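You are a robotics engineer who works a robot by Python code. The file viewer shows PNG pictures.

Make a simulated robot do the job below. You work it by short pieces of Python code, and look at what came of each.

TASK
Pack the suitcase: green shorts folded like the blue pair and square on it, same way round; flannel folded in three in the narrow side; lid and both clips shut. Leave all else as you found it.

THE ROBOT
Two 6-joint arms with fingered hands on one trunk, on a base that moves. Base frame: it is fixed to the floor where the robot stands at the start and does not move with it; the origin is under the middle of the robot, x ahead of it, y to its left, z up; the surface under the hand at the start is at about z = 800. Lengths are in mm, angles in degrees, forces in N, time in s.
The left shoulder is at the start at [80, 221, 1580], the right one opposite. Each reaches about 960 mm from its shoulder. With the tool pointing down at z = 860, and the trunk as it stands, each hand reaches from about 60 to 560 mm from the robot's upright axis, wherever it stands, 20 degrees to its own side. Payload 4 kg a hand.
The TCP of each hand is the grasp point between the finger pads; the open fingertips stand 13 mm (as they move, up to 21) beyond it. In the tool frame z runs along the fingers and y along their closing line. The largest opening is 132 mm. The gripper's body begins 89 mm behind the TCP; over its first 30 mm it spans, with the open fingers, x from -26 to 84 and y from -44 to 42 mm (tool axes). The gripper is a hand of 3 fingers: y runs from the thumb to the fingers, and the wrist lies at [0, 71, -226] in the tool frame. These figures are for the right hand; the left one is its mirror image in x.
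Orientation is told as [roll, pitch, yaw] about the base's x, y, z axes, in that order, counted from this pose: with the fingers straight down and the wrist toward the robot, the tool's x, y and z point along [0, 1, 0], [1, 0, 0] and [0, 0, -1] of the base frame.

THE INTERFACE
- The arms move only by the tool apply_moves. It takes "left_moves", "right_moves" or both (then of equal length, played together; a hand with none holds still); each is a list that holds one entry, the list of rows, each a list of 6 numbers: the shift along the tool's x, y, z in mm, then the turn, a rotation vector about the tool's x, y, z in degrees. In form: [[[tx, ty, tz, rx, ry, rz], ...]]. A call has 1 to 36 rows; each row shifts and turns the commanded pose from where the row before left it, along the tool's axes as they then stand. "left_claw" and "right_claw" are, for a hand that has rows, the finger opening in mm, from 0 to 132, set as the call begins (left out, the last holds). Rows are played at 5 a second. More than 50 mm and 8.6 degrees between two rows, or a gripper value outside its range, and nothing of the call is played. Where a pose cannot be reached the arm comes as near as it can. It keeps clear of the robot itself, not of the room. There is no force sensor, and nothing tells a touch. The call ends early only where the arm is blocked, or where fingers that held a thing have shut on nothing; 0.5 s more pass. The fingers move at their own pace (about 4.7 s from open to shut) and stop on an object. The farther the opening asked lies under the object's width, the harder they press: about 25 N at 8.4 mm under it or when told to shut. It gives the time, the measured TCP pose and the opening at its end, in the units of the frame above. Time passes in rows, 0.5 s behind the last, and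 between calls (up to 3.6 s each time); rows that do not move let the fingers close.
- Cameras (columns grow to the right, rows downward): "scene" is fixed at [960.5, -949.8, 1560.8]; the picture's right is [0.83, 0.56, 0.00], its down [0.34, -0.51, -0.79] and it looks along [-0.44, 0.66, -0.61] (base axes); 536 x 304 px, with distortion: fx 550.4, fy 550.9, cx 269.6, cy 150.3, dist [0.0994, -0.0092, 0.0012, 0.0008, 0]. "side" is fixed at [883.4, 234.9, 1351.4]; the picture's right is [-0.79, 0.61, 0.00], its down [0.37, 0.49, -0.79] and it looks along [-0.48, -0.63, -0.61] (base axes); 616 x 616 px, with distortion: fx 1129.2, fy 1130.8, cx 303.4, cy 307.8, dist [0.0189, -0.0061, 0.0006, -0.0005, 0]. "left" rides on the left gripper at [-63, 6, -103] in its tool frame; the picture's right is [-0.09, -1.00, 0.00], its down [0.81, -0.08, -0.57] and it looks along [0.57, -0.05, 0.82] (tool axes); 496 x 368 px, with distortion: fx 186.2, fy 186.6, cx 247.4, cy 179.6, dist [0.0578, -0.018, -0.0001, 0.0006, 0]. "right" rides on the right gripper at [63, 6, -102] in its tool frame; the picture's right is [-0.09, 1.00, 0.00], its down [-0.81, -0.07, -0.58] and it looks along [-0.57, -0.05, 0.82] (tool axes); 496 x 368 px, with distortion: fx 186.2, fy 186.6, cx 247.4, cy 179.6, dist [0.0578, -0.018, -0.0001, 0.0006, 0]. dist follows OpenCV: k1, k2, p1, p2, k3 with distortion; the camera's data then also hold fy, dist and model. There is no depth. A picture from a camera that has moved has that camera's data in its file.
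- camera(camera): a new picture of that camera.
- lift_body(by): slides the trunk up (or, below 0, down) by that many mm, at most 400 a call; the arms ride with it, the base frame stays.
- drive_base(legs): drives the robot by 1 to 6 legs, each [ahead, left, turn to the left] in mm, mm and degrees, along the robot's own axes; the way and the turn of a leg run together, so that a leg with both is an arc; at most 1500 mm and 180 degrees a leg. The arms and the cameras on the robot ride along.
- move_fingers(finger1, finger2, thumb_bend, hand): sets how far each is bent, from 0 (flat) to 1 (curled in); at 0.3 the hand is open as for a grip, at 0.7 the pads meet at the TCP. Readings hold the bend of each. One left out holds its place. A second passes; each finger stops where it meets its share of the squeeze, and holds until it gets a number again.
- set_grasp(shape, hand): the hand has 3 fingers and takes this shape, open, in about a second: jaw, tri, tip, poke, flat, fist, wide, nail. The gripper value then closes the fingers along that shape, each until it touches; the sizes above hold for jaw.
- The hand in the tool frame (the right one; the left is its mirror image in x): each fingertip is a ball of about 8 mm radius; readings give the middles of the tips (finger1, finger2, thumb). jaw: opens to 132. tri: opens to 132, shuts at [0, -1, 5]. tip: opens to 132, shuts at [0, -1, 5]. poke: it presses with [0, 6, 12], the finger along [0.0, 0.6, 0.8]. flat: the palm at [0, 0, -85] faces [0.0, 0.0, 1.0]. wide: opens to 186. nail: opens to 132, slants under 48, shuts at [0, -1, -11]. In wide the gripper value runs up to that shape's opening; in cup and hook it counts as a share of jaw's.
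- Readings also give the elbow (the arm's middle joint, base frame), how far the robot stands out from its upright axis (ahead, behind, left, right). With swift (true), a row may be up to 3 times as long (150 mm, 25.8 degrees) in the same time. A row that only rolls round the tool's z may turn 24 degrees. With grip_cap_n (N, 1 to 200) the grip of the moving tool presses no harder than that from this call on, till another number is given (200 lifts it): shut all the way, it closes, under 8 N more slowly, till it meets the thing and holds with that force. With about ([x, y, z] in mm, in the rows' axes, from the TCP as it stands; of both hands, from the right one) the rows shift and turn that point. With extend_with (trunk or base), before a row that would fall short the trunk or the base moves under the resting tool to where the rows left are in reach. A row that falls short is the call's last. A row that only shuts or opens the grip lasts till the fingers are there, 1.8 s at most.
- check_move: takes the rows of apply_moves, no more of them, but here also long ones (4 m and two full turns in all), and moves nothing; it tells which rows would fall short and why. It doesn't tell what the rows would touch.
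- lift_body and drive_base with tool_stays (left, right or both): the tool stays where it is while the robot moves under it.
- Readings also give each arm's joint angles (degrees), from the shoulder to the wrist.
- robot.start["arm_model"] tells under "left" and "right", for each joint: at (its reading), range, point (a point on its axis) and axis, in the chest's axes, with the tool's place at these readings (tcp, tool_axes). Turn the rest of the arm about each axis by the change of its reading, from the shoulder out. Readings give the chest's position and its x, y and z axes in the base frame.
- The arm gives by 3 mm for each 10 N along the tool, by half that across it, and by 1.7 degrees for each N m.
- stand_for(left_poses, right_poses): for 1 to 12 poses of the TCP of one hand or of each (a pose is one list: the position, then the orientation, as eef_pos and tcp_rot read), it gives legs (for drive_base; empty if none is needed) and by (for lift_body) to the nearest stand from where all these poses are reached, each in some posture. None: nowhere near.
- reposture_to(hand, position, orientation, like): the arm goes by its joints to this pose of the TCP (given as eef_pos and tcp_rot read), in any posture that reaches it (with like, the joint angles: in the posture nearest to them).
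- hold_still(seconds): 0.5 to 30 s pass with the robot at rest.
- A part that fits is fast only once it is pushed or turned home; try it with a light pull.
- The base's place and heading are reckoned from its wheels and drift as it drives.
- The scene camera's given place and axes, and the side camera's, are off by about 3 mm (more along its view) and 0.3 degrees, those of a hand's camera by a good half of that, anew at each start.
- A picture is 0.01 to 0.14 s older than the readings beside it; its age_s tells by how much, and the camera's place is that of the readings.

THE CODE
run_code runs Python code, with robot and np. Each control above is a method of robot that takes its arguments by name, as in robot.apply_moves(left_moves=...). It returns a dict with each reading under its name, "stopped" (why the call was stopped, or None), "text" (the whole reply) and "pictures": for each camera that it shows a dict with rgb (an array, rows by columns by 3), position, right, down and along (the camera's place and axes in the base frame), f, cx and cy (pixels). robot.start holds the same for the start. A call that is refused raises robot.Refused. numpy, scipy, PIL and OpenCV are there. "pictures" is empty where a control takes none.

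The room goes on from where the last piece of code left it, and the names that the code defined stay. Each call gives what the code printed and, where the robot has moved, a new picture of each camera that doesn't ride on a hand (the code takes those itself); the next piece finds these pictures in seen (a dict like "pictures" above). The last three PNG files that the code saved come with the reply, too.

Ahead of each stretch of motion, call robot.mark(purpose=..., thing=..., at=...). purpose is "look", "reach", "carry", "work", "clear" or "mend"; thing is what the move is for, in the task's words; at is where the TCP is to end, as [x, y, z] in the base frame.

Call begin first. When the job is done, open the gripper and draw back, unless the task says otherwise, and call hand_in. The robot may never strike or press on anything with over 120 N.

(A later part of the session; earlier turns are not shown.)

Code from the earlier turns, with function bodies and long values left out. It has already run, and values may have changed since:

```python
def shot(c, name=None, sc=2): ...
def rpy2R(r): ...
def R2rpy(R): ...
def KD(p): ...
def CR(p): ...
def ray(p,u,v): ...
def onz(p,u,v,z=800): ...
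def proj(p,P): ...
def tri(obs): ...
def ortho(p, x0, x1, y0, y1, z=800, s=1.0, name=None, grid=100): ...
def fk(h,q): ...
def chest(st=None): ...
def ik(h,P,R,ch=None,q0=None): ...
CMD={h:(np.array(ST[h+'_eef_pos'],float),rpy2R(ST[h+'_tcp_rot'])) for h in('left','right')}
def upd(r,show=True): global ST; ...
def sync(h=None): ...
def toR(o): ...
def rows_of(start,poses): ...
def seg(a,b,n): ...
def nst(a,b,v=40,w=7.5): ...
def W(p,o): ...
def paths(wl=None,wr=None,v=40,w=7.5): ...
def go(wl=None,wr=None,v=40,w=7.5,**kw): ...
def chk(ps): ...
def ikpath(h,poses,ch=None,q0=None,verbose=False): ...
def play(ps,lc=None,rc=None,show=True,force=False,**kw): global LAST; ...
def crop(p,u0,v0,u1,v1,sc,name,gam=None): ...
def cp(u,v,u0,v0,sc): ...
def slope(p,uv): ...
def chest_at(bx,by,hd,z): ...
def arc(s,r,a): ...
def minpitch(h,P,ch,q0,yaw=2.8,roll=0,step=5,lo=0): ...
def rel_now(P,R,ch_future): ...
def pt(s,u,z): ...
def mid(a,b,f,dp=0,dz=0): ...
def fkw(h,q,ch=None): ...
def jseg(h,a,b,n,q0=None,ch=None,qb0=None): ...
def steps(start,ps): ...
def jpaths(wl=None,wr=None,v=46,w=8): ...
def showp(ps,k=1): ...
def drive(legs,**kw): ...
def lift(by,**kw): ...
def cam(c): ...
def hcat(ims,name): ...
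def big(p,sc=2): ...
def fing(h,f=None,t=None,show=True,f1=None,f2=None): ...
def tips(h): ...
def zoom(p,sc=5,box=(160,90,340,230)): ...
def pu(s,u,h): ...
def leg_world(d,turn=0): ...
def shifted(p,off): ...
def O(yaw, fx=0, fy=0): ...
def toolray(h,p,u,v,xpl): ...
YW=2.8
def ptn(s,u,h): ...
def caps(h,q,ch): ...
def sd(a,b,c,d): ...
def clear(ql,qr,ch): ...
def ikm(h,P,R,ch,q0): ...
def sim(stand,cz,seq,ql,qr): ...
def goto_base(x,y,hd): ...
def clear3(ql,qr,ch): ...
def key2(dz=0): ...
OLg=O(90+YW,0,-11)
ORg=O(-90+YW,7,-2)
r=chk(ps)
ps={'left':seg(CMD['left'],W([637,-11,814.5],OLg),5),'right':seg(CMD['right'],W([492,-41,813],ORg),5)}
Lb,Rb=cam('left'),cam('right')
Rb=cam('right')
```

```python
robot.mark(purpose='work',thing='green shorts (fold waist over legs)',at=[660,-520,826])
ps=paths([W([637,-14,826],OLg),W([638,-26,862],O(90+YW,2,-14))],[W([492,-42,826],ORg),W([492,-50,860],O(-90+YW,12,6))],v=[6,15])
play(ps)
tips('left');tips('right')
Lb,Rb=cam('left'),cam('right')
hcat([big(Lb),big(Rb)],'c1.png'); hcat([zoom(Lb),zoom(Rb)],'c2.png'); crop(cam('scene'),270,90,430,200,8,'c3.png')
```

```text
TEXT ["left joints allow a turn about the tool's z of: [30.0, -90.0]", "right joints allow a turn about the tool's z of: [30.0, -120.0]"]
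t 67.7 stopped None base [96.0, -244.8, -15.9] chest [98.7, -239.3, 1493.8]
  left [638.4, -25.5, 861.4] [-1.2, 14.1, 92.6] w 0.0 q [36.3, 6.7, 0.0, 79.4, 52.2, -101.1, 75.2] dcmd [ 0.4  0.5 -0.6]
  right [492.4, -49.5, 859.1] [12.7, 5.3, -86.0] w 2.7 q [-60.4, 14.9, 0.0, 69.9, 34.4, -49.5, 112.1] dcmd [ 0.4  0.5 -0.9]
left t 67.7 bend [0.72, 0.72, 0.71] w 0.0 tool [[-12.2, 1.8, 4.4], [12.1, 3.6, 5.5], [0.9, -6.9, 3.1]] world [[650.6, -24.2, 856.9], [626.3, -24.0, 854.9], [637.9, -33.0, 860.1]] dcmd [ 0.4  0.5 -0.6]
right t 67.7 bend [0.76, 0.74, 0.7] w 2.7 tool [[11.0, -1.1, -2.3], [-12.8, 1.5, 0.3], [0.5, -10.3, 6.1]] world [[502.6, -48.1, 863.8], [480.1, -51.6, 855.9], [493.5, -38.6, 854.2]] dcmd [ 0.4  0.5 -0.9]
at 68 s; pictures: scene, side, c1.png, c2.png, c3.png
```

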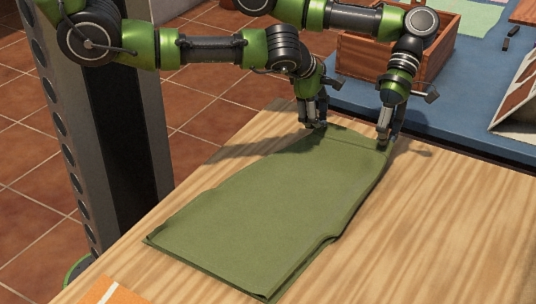

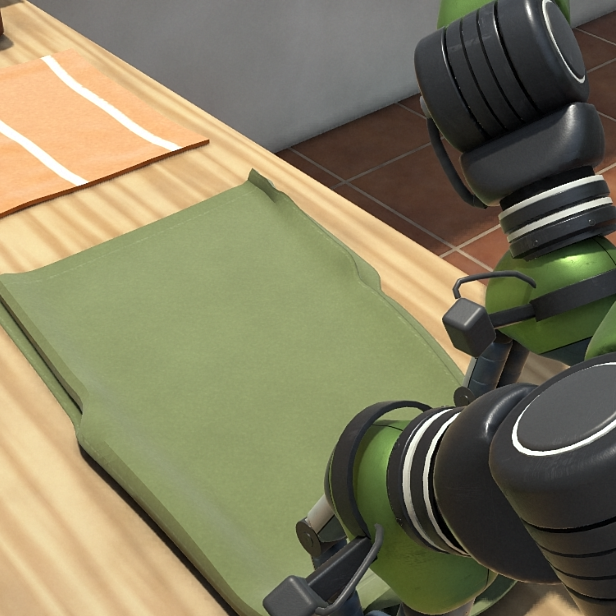

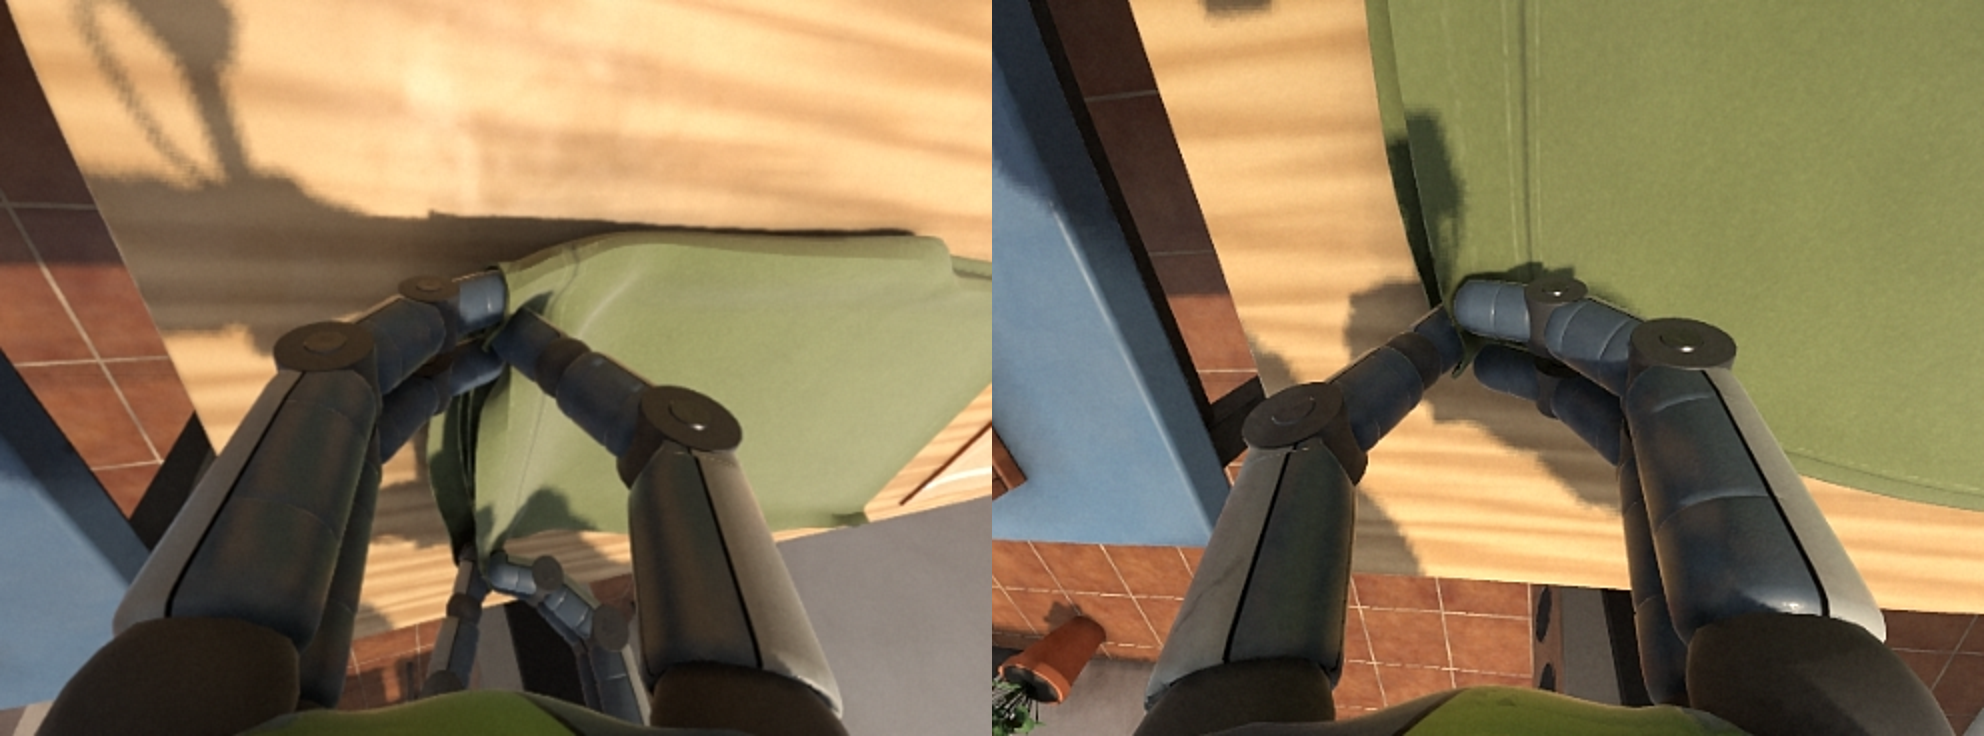

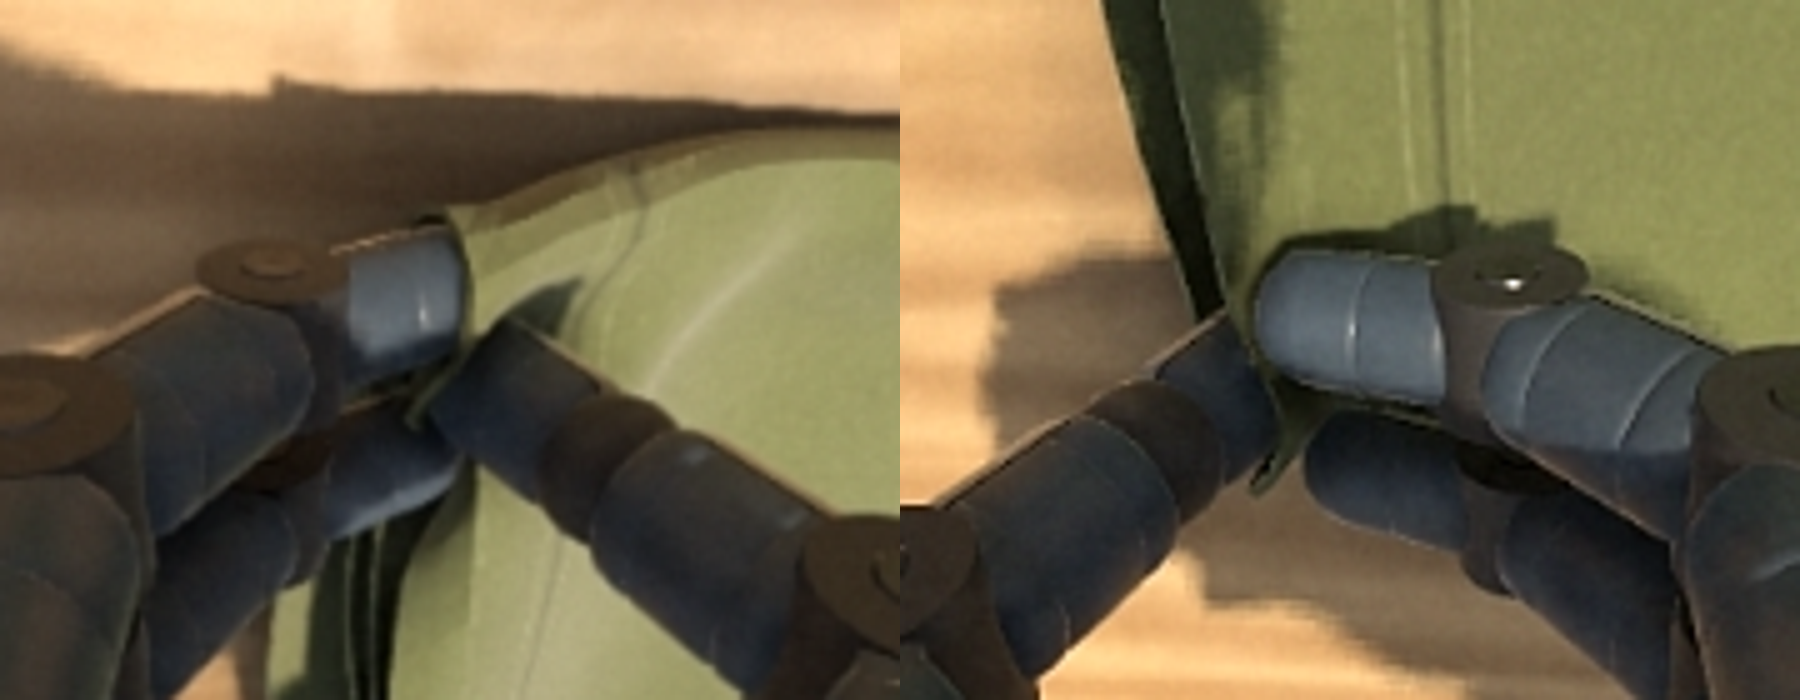

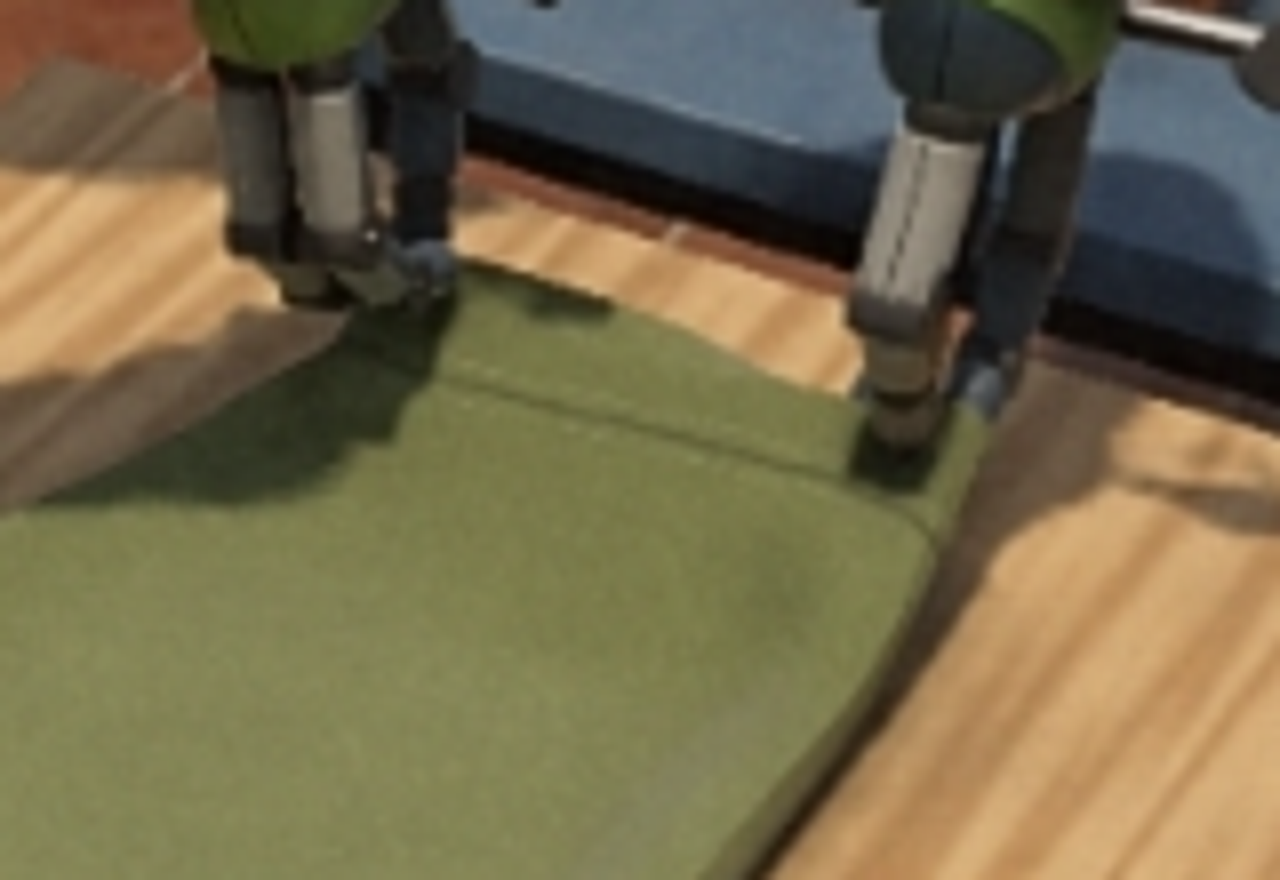

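```python
OFF=np.array([0,8,0.])
uL,uR=-26,-174
K=[((80,130),O(90+YW,4,-14),(92,130),O(-90+YW,14,12)),
   ((175,208),O(90+YW,6,-5),(183,208),O(-90+YW,14,14)),
   ((272,235),O(90+YW,8,2),(277,235),O(-90+YW,14,17)),
   ((365,180),O(90+YW,11,4),(369,180),O(-90+YW,16,18)),
   ((465,92),O(90+YW,13,3),(468,92),O(-90+YW,17,16)),
   ((508,48),O(90+YW,13,0),(511,48),O(-90+YW,17,13))]
wl=[W(ptn(a[0],uL,a[1]),b) for a,b,c,d in K]; wr=[W(ptn(c[0],uR,c[1]),d) for a,b,c,d in K]
ps=paths(wl,wr,v=[22,26,26,26,24,16])
r=chk(ps)
if 'every row' in r['text']:
    play(ps)
    S=cam('scene');Rr=cam('right');Ll=cam('left');SD=cam('side')
    hcat([big(Ll),big(Rr)],'c1.png'); big(S,3).save('c2.png')
    hcat([ortho(Ll,340,720,-620,-220,z=812,s=2,grid=50),ortho(Rr,340,720,-620,-220,z=812,s=2,grid=50)],'o1.png')
```

```text
every row is in reach
left fingertips at the last pose, as now bent (base frame): [[677.0, -500.0, 852.0], [653.0, -499.0, 847.0], [665.0, -509.0, 851.0]]
right fingertips at the last pose, as now bent (base frame): [[524.0, -512.0, 861.0], [502.0, -515.0, 851.0], [514.0, -501.0, 852.0]]
TEXT ["left joints allow a turn about the tool's z of: [50.0, -30.0]", "right joints allow a turn about the tool's z of: [100.0, -50.0]"]
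t 74.1 stopped None base [96.0, -244.8, -15.9] chest [98.8, -243.6, 1493.8]
  left [662.2, -504.1, 854.3] [-12.8, 0.2, 93.0] w 0.0 q [-29.9, 27.5, 0.0, 51.3, 25.9, -43.0, 120.7] dcmd [ 1.1 -1.4 -1.7]
  right [513.9, -514.8, 855.5] [18.4, 11.8, -83.2] w 2.5 q [9.0, 0.2, 0.0, 84.9, 52.9, -98.7, 55.1] dcmd [ 0.5 -2.  -0.5]
at 74 s; pictures: scene, side, c1.png, c2.png, o1.png
```

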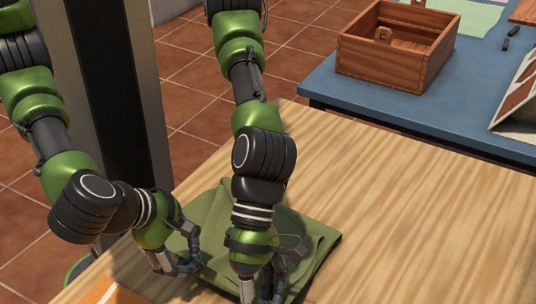

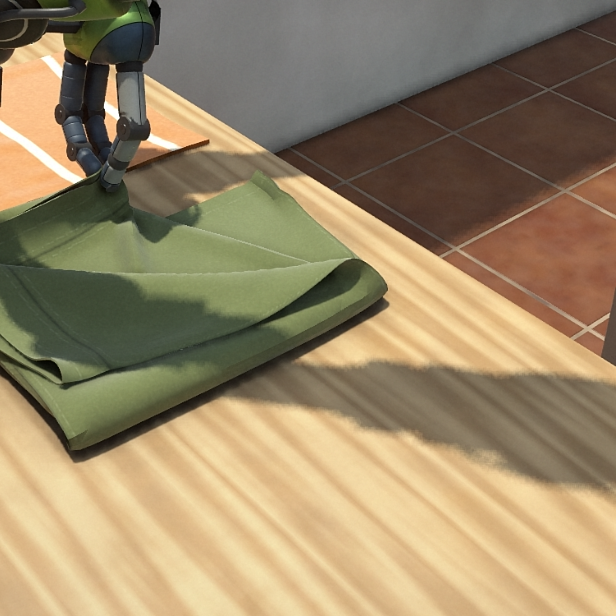

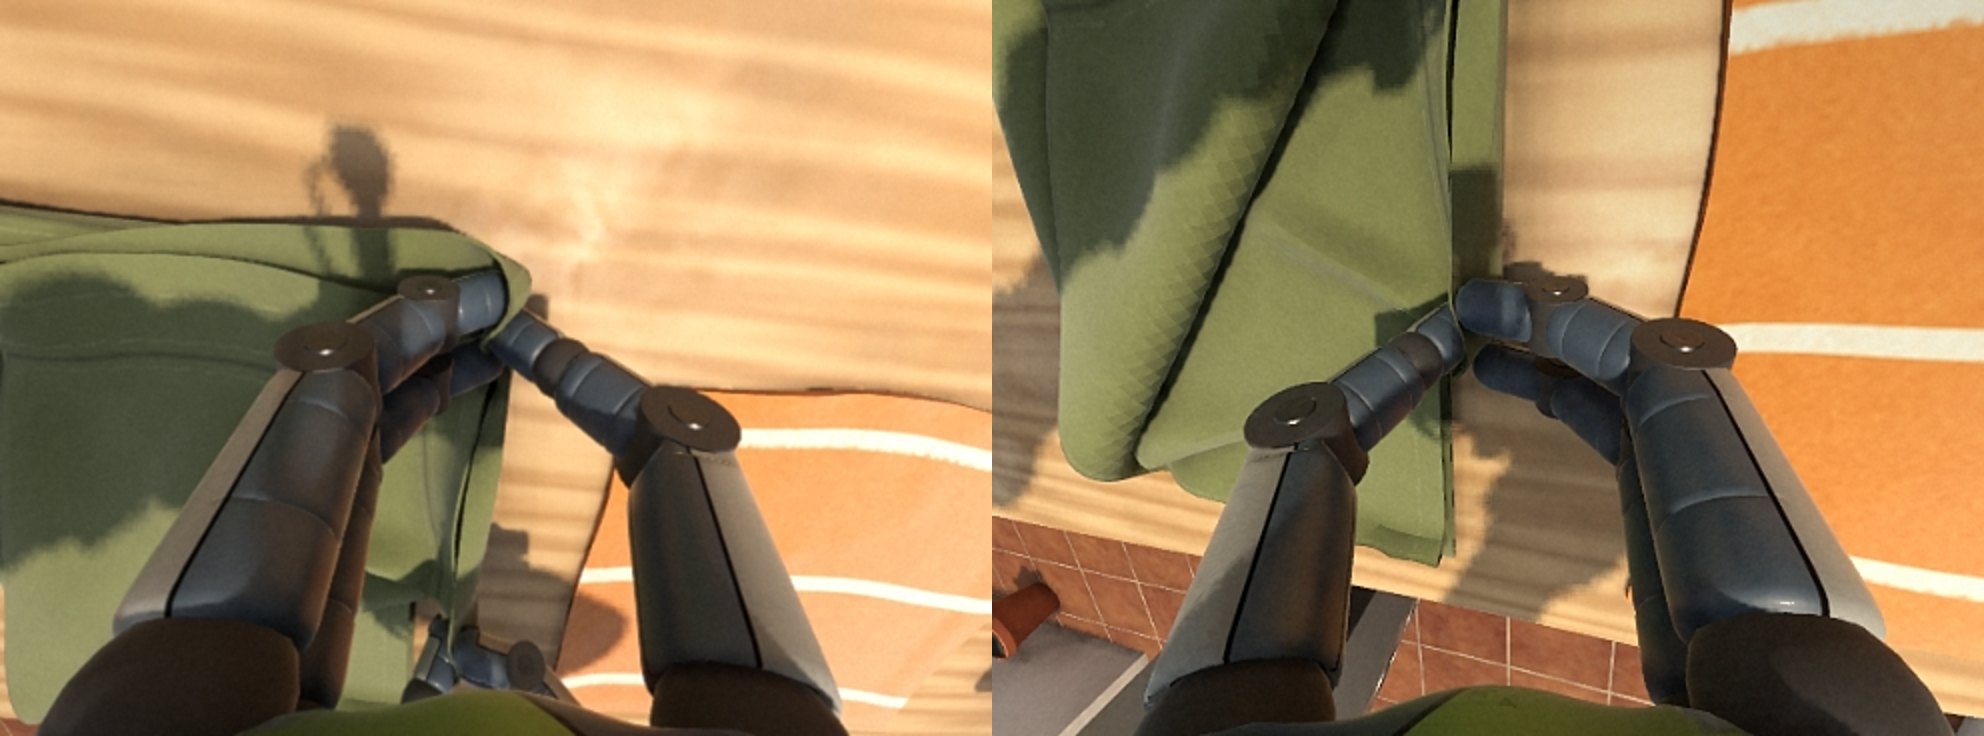

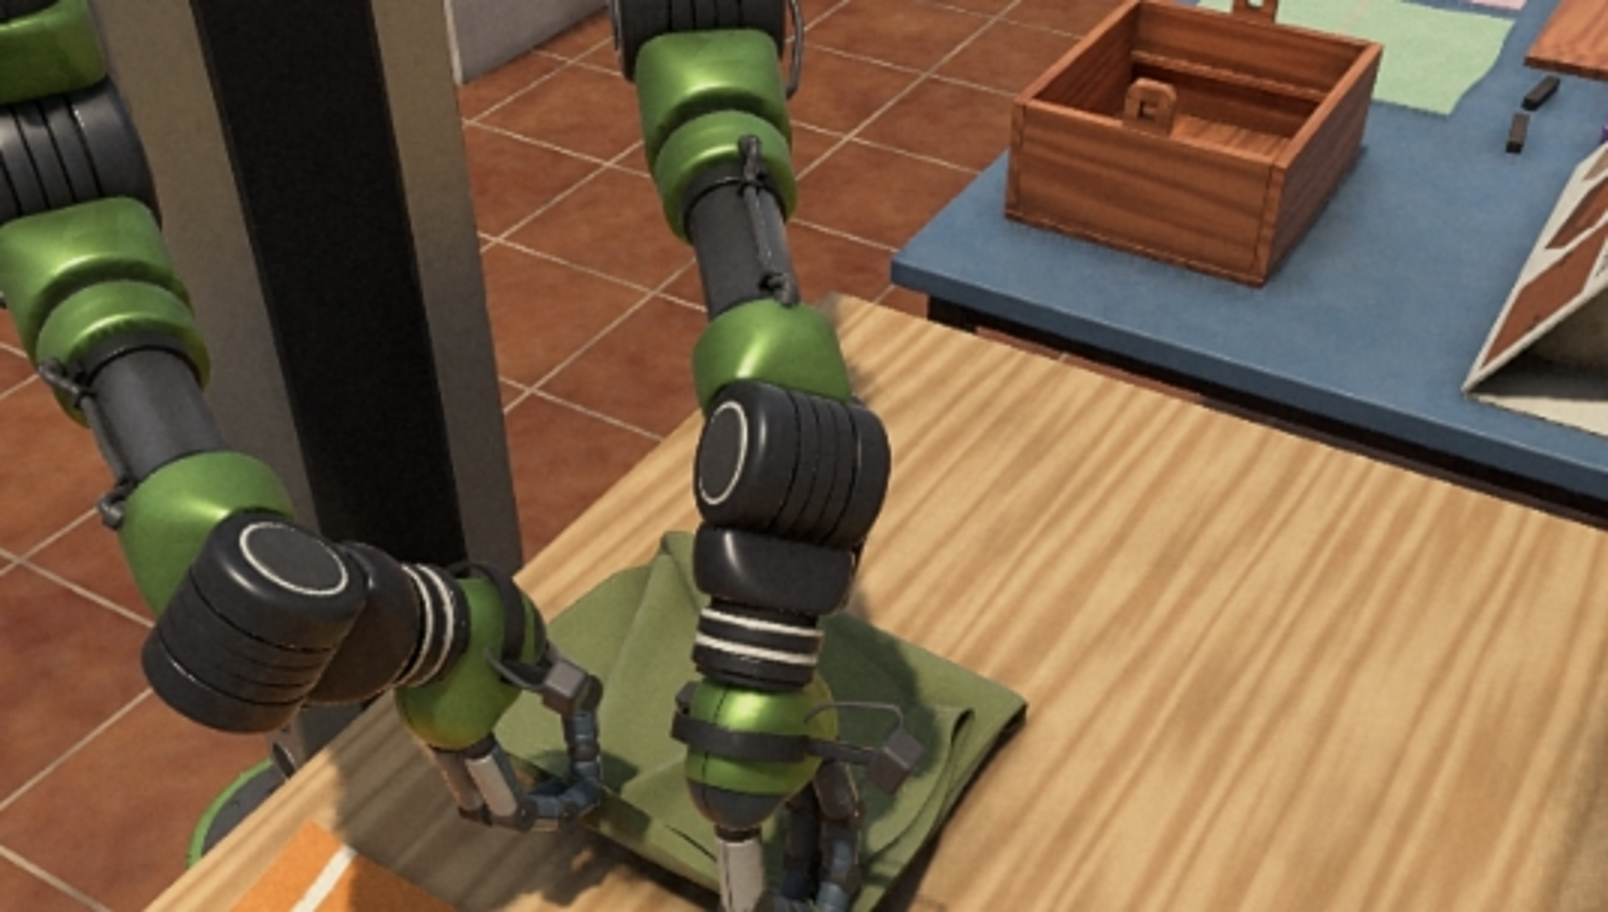

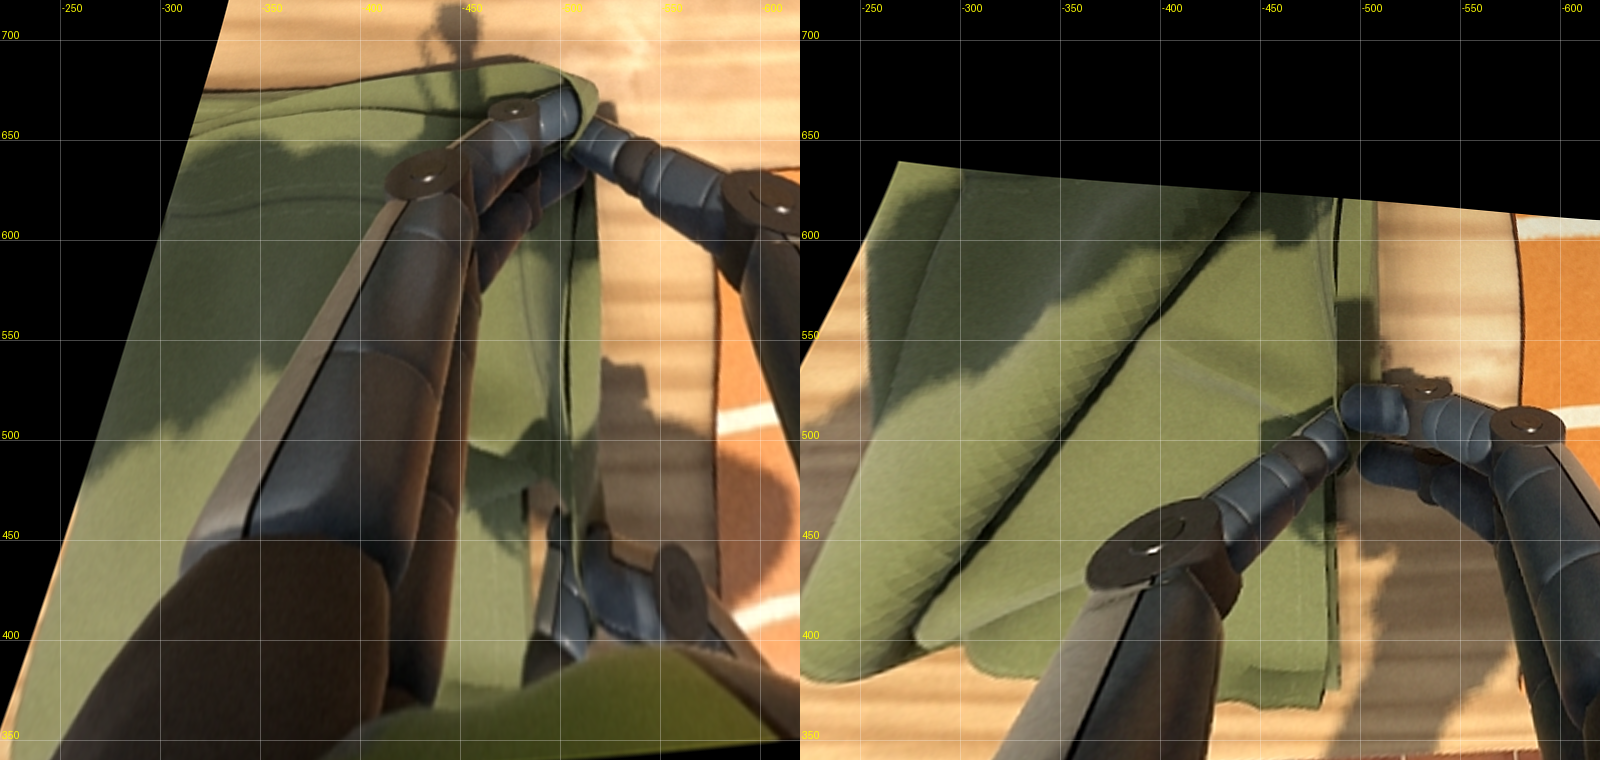

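```python
ps=paths([W([662,-529,825],O(90+YW,12,-3))],[W([514,-539,826],O(-90+YW,12,4))],v=12)
r=chk(ps)
play(ps)
robot.mark(purpose='clear',thing='green shorts',at=[660,-530,900])
ps=paths([W([662,-530,827],O(90+YW,12,-3))],[W([514,-540,828],O(-90+YW,12,4))])
play(ps,lc=28,rc=28)
tips('left');tips('right')
hcat([big(cam('left')),big(cam('right'))],'c2.png')
go([W([661,-534,850],O(90+YW,12,-3)),W([655,-530,900],O(90+YW,12,-3))],[W([512,-546,850],O(-90+YW,12,4)),W([500,-555,900],O(-90+YW,12,4))],v=[12,25])
S=cam('scene');Rr=cam('right');Ll=cam('left');SD=cam('side')
hcat([big(Ll),big(Rr)],'c1.png')
big(SD).save('c3.png')
```

```text
every row is in reach
left fingertips at the last pose, as now bent (base frame): [[678.0, -526.0, 821.0], [654.0, -527.0, 816.0], [666.0, -536.0, 821.0]]
right fingertips at the last pose, as now bent (base frame): [[525.0, -537.0, 830.0], [502.0, -542.0, 823.0], [514.0, -527.0, 820.0]]
TEXT ["left joints allow a turn about the tool's z of: [10.0, -20.0]", "right joints allow a turn about the tool's z of: [100.0, -250.0]"]
t 75.6 stopped None base [96.0, -244.8, -15.9] chest [98.5, -243.0, 1493.9]
  left [663.4, -531.4, 823.4] [-11.8, 3.3, 92.4] w 0.0 q [-30.6, 36.3, 0.0, 29.9, 39.8, -31.3, 106.7] dcmd [ 1.4 -2.4 -1.6]
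  right [514.6, -540.9, 826.3] [12.6, 3.6, -86.2] w 2.5 q [7.2, 2.2, 0.0, 81.0, 43.7, -94.4, 57.9] dcmd [ 0.6 -1.9  0.3]
TEXT ["left joints allow a turn about the tool's z of: [10.0, -20.0]", "right joints allow a turn about the tool's z of: [100.0, -250.0]"]
t 77.2 stopped None base [96.0, -244.8, -15.9] chest [98.6, -243.2, 1493.9]
  left [664.6, -528.9, 824.3] [-11.9, 3.3, 92.5] w 28.7 q [-30.4, 35.5, 0.0, 31.5, 39.0, -32.0, 107.5] dcmd [ 2.6  1.1 -2.7]
  right [514.1, -539.5, 827.0] [12.4, 3.4, -86.1] w 26.4 q [6.9, 2.1, 0.0, 81.4, 43.5, -94.4, 58.3] dcmd [ 0.1  0.5 -1. ]
left t 77.2 bend [0.61, 0.62, 0.62] w 28.7 tool [[-11.8, 21.6, 4.9], [11.5, 22.7, 4.6], [-0.3, -23.6, 4.2]] world [[676.2, -506.9, 820.7], [653.3, -507.1, 816.1], [666.8, -552.6, 821.6]] dcmd [ 2.6  1.1 -2.7]
right t 77.2 bend [0.62, 0.62, 0.62] w 26.4 tool [[12.4, 21.0, 4.8], [-12.0, 20.7, 5.1], [0.0, -22.9, 4.6]] world [[528.6, -559.4, 823.7], [504.9, -560.4, 818.2], [513.5, -516.4, 823.9]] dcmd [ 0.1  0.5 -1. ]
TEXT ["left joints allow a turn about the tool's z of: [70.0, -30.0]", "right joints allow a turn about the tool's z of: [100.0, -20.0]"]
t 79.5 stopped None base [96.0, -244.8, -15.9] chest [98.4, -243.2, 1493.9]
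  left [658.5, -529.4, 897.4] [-11.9, 3.2, 92.5] w 27.7 q [-30.9, 27.5, 0.0, 58.2, 26.3, -47.6, 123.9] dcmd [ 3.5  0.6 -2.6]
  right [500.0, -554.8, 899.3] [12.4, 3.4, -86.1] w 28.1 q [9.9, -0.3, 0.0, 96.2, 44.7, -105.4, 65.0] dcmd [ 0.   0.2 -0.7]
at 79 s; pictures: scene, side, c2.png, c1.png, c3.png
```

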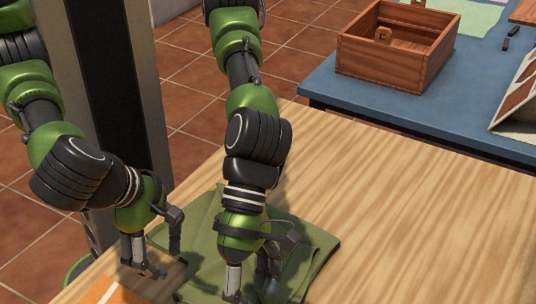

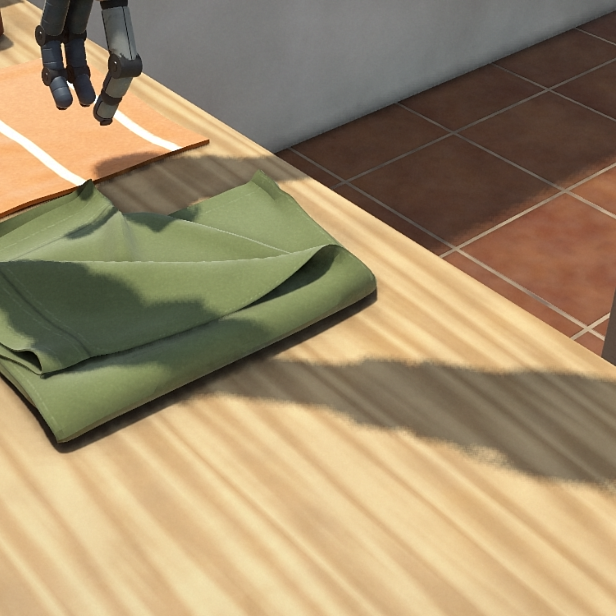

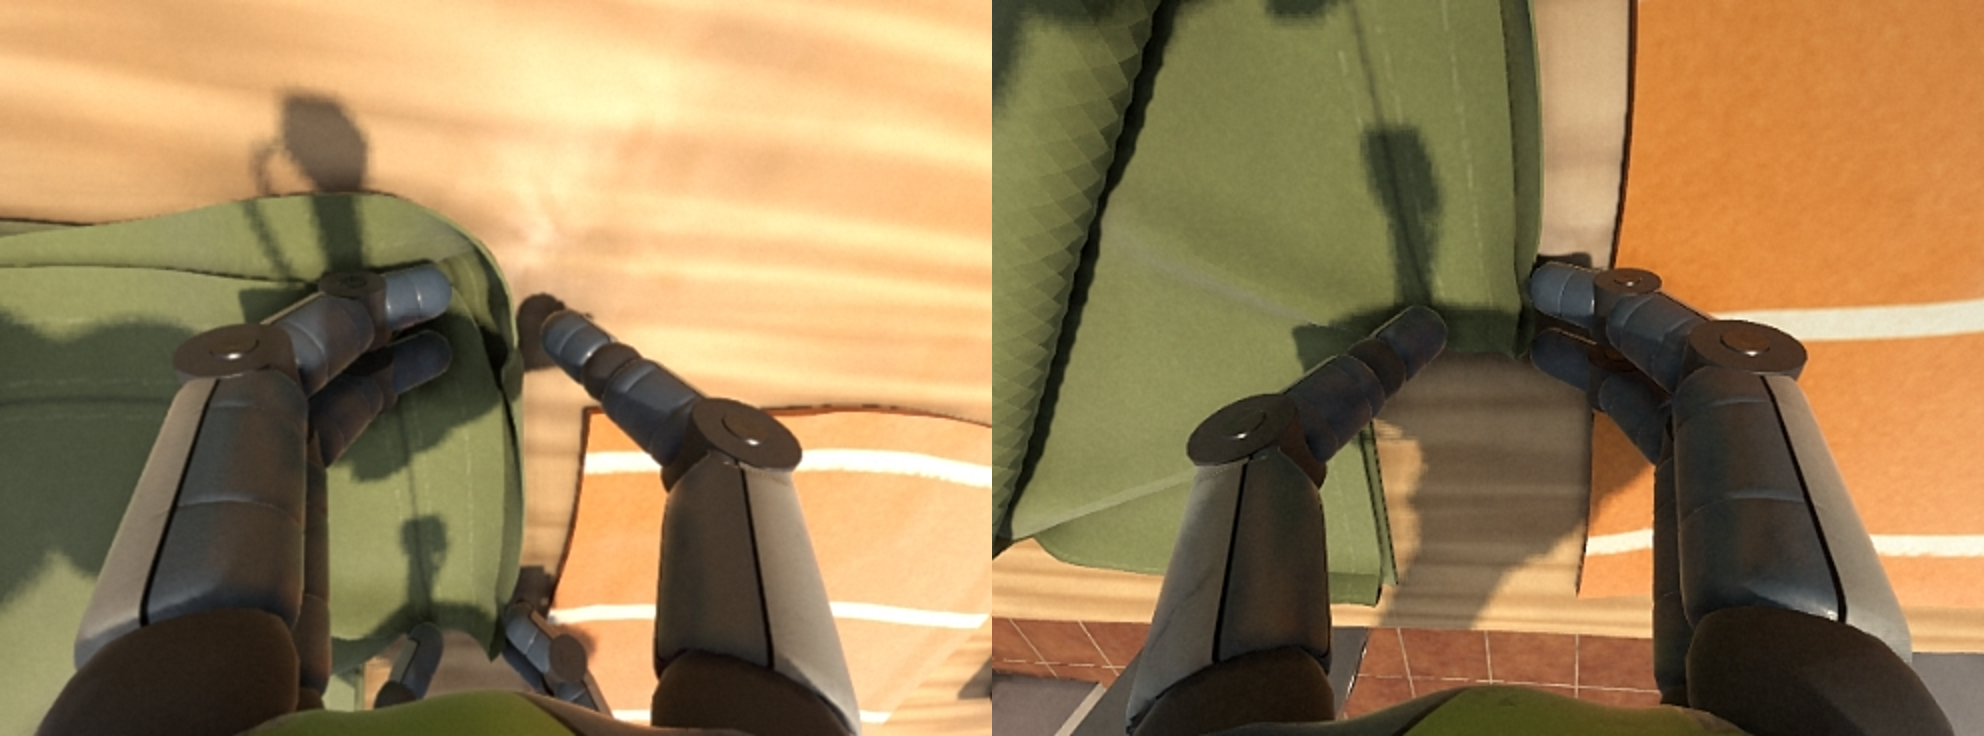

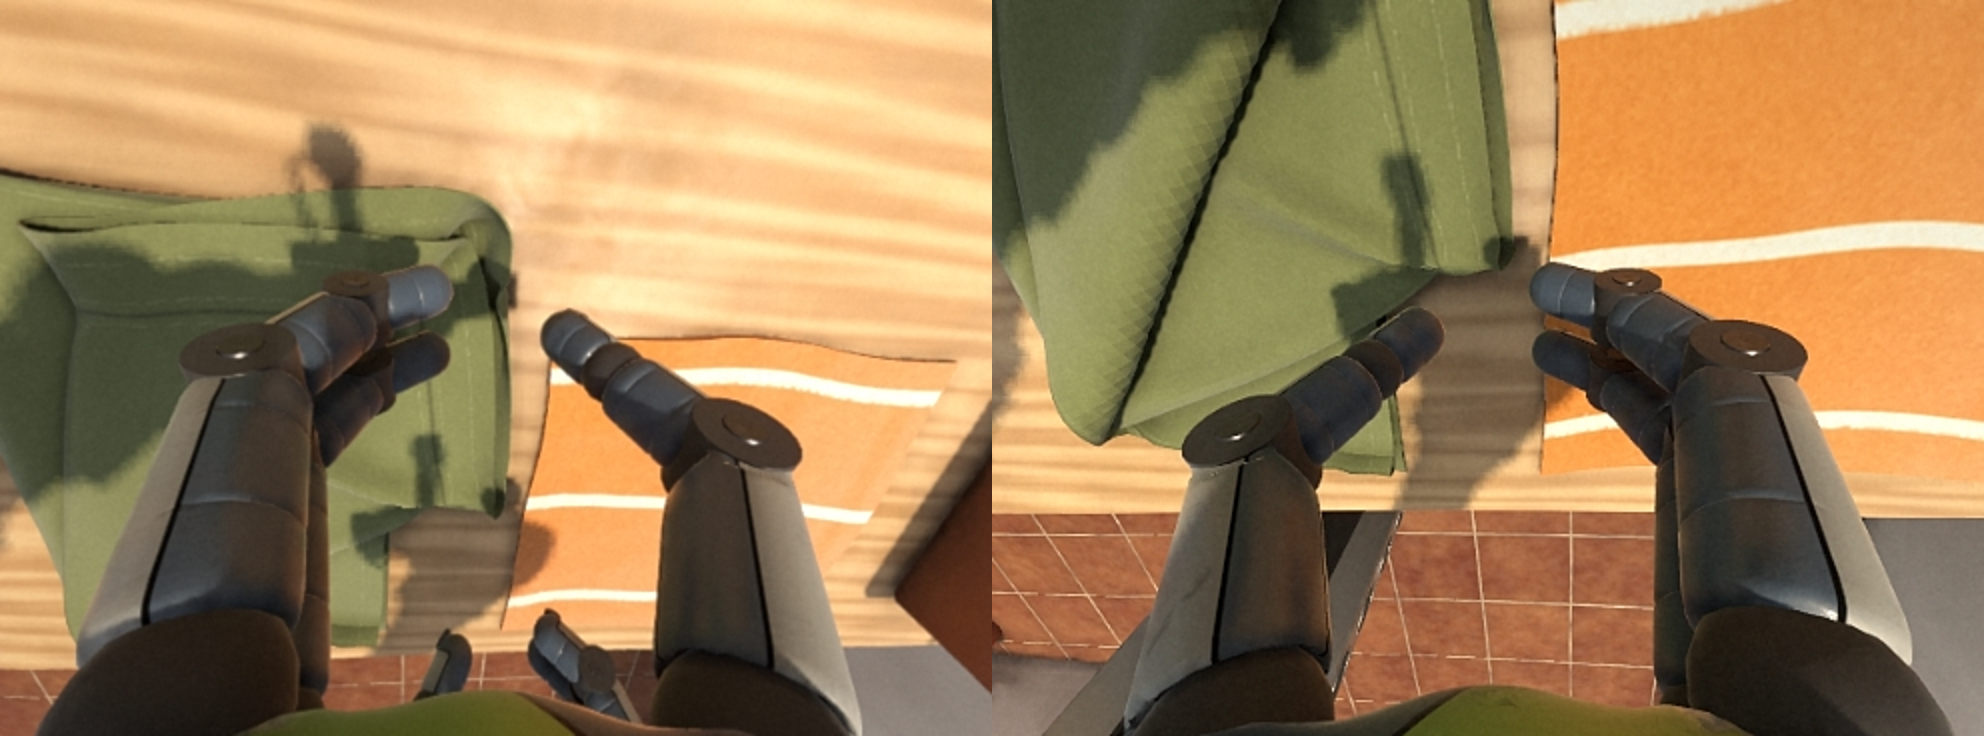

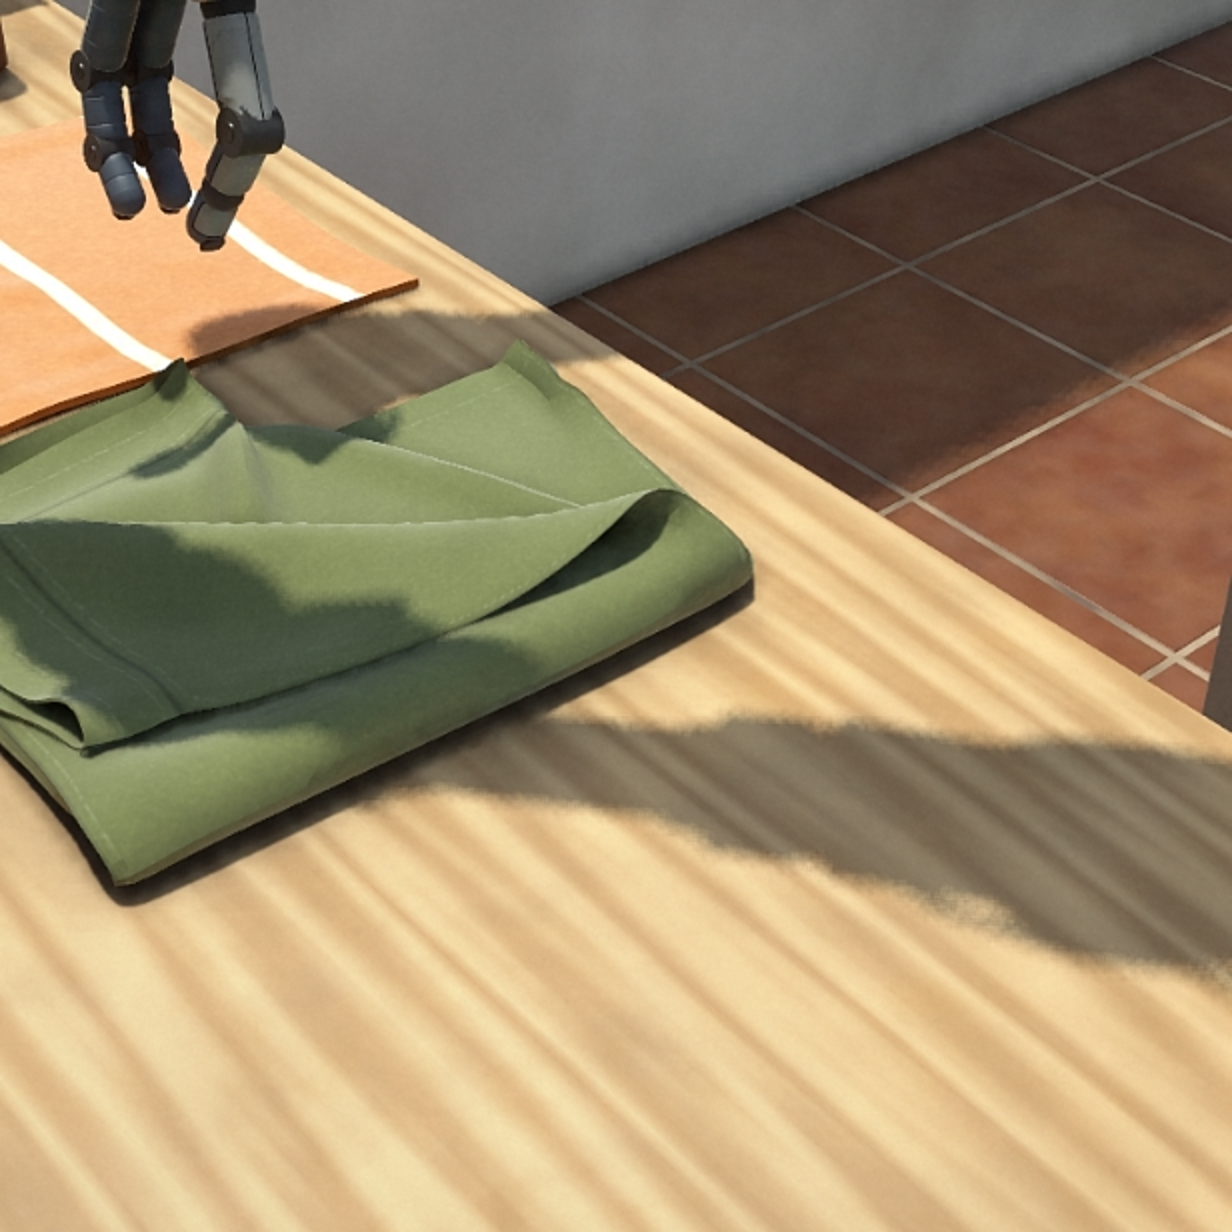

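```python
crop(SD,0,310,140,450,8,'c1.png',gam=(20,190)); crop(Ll,0,80,100,190,10,'c2.png',gam=(40,190))
SDo=shifted(SD,OFF);So=shifted(S,OFF)
print('corner',tri([(SDo,*cp(85,752,0,0,2)),(Ll,*cp(20,222,0,0,2))]))
print('seam end',tri([(SDo,*cp(186,711,0,0,2)),(Ll,*cp(74,312,0,0,2))]))
print('fold far corner',tri([(SDo,*cp(120,882,0,0,2)),(So,340,242)]))
print('near waist corner',tri([(SDo,*cp(180,360,0,0,2)),(Ll,*cp(500,517,0,0,2)),(Rr,*cp(1508-992,266,0,0,2))]))
hcat([ortho(Ll,340,720,-620,-240,z=825,s=2.2,grid=50),ortho(SDo,340,720,-620,-240,z=825,s=2.2,grid=50)],'o1.png')
```

```text
corner (array([ 664.2490111 , -340.61401944,  830.42202136]), [1.6, 1.6])
seam end (array([ 624.09174258, -344.72332098,  824.84180476]), [0.3, 0.3])
fold far corner (array([ 679.94386754, -291.69293418,  813.98573036]), [0.5, 0.5])
near waist corner (array([ 509.81065961, -558.83212261,  825.97883313]), [1.5, 0.6, 2.0])
at 79 s; pictures: c1.png, c2.png, o1.png
```

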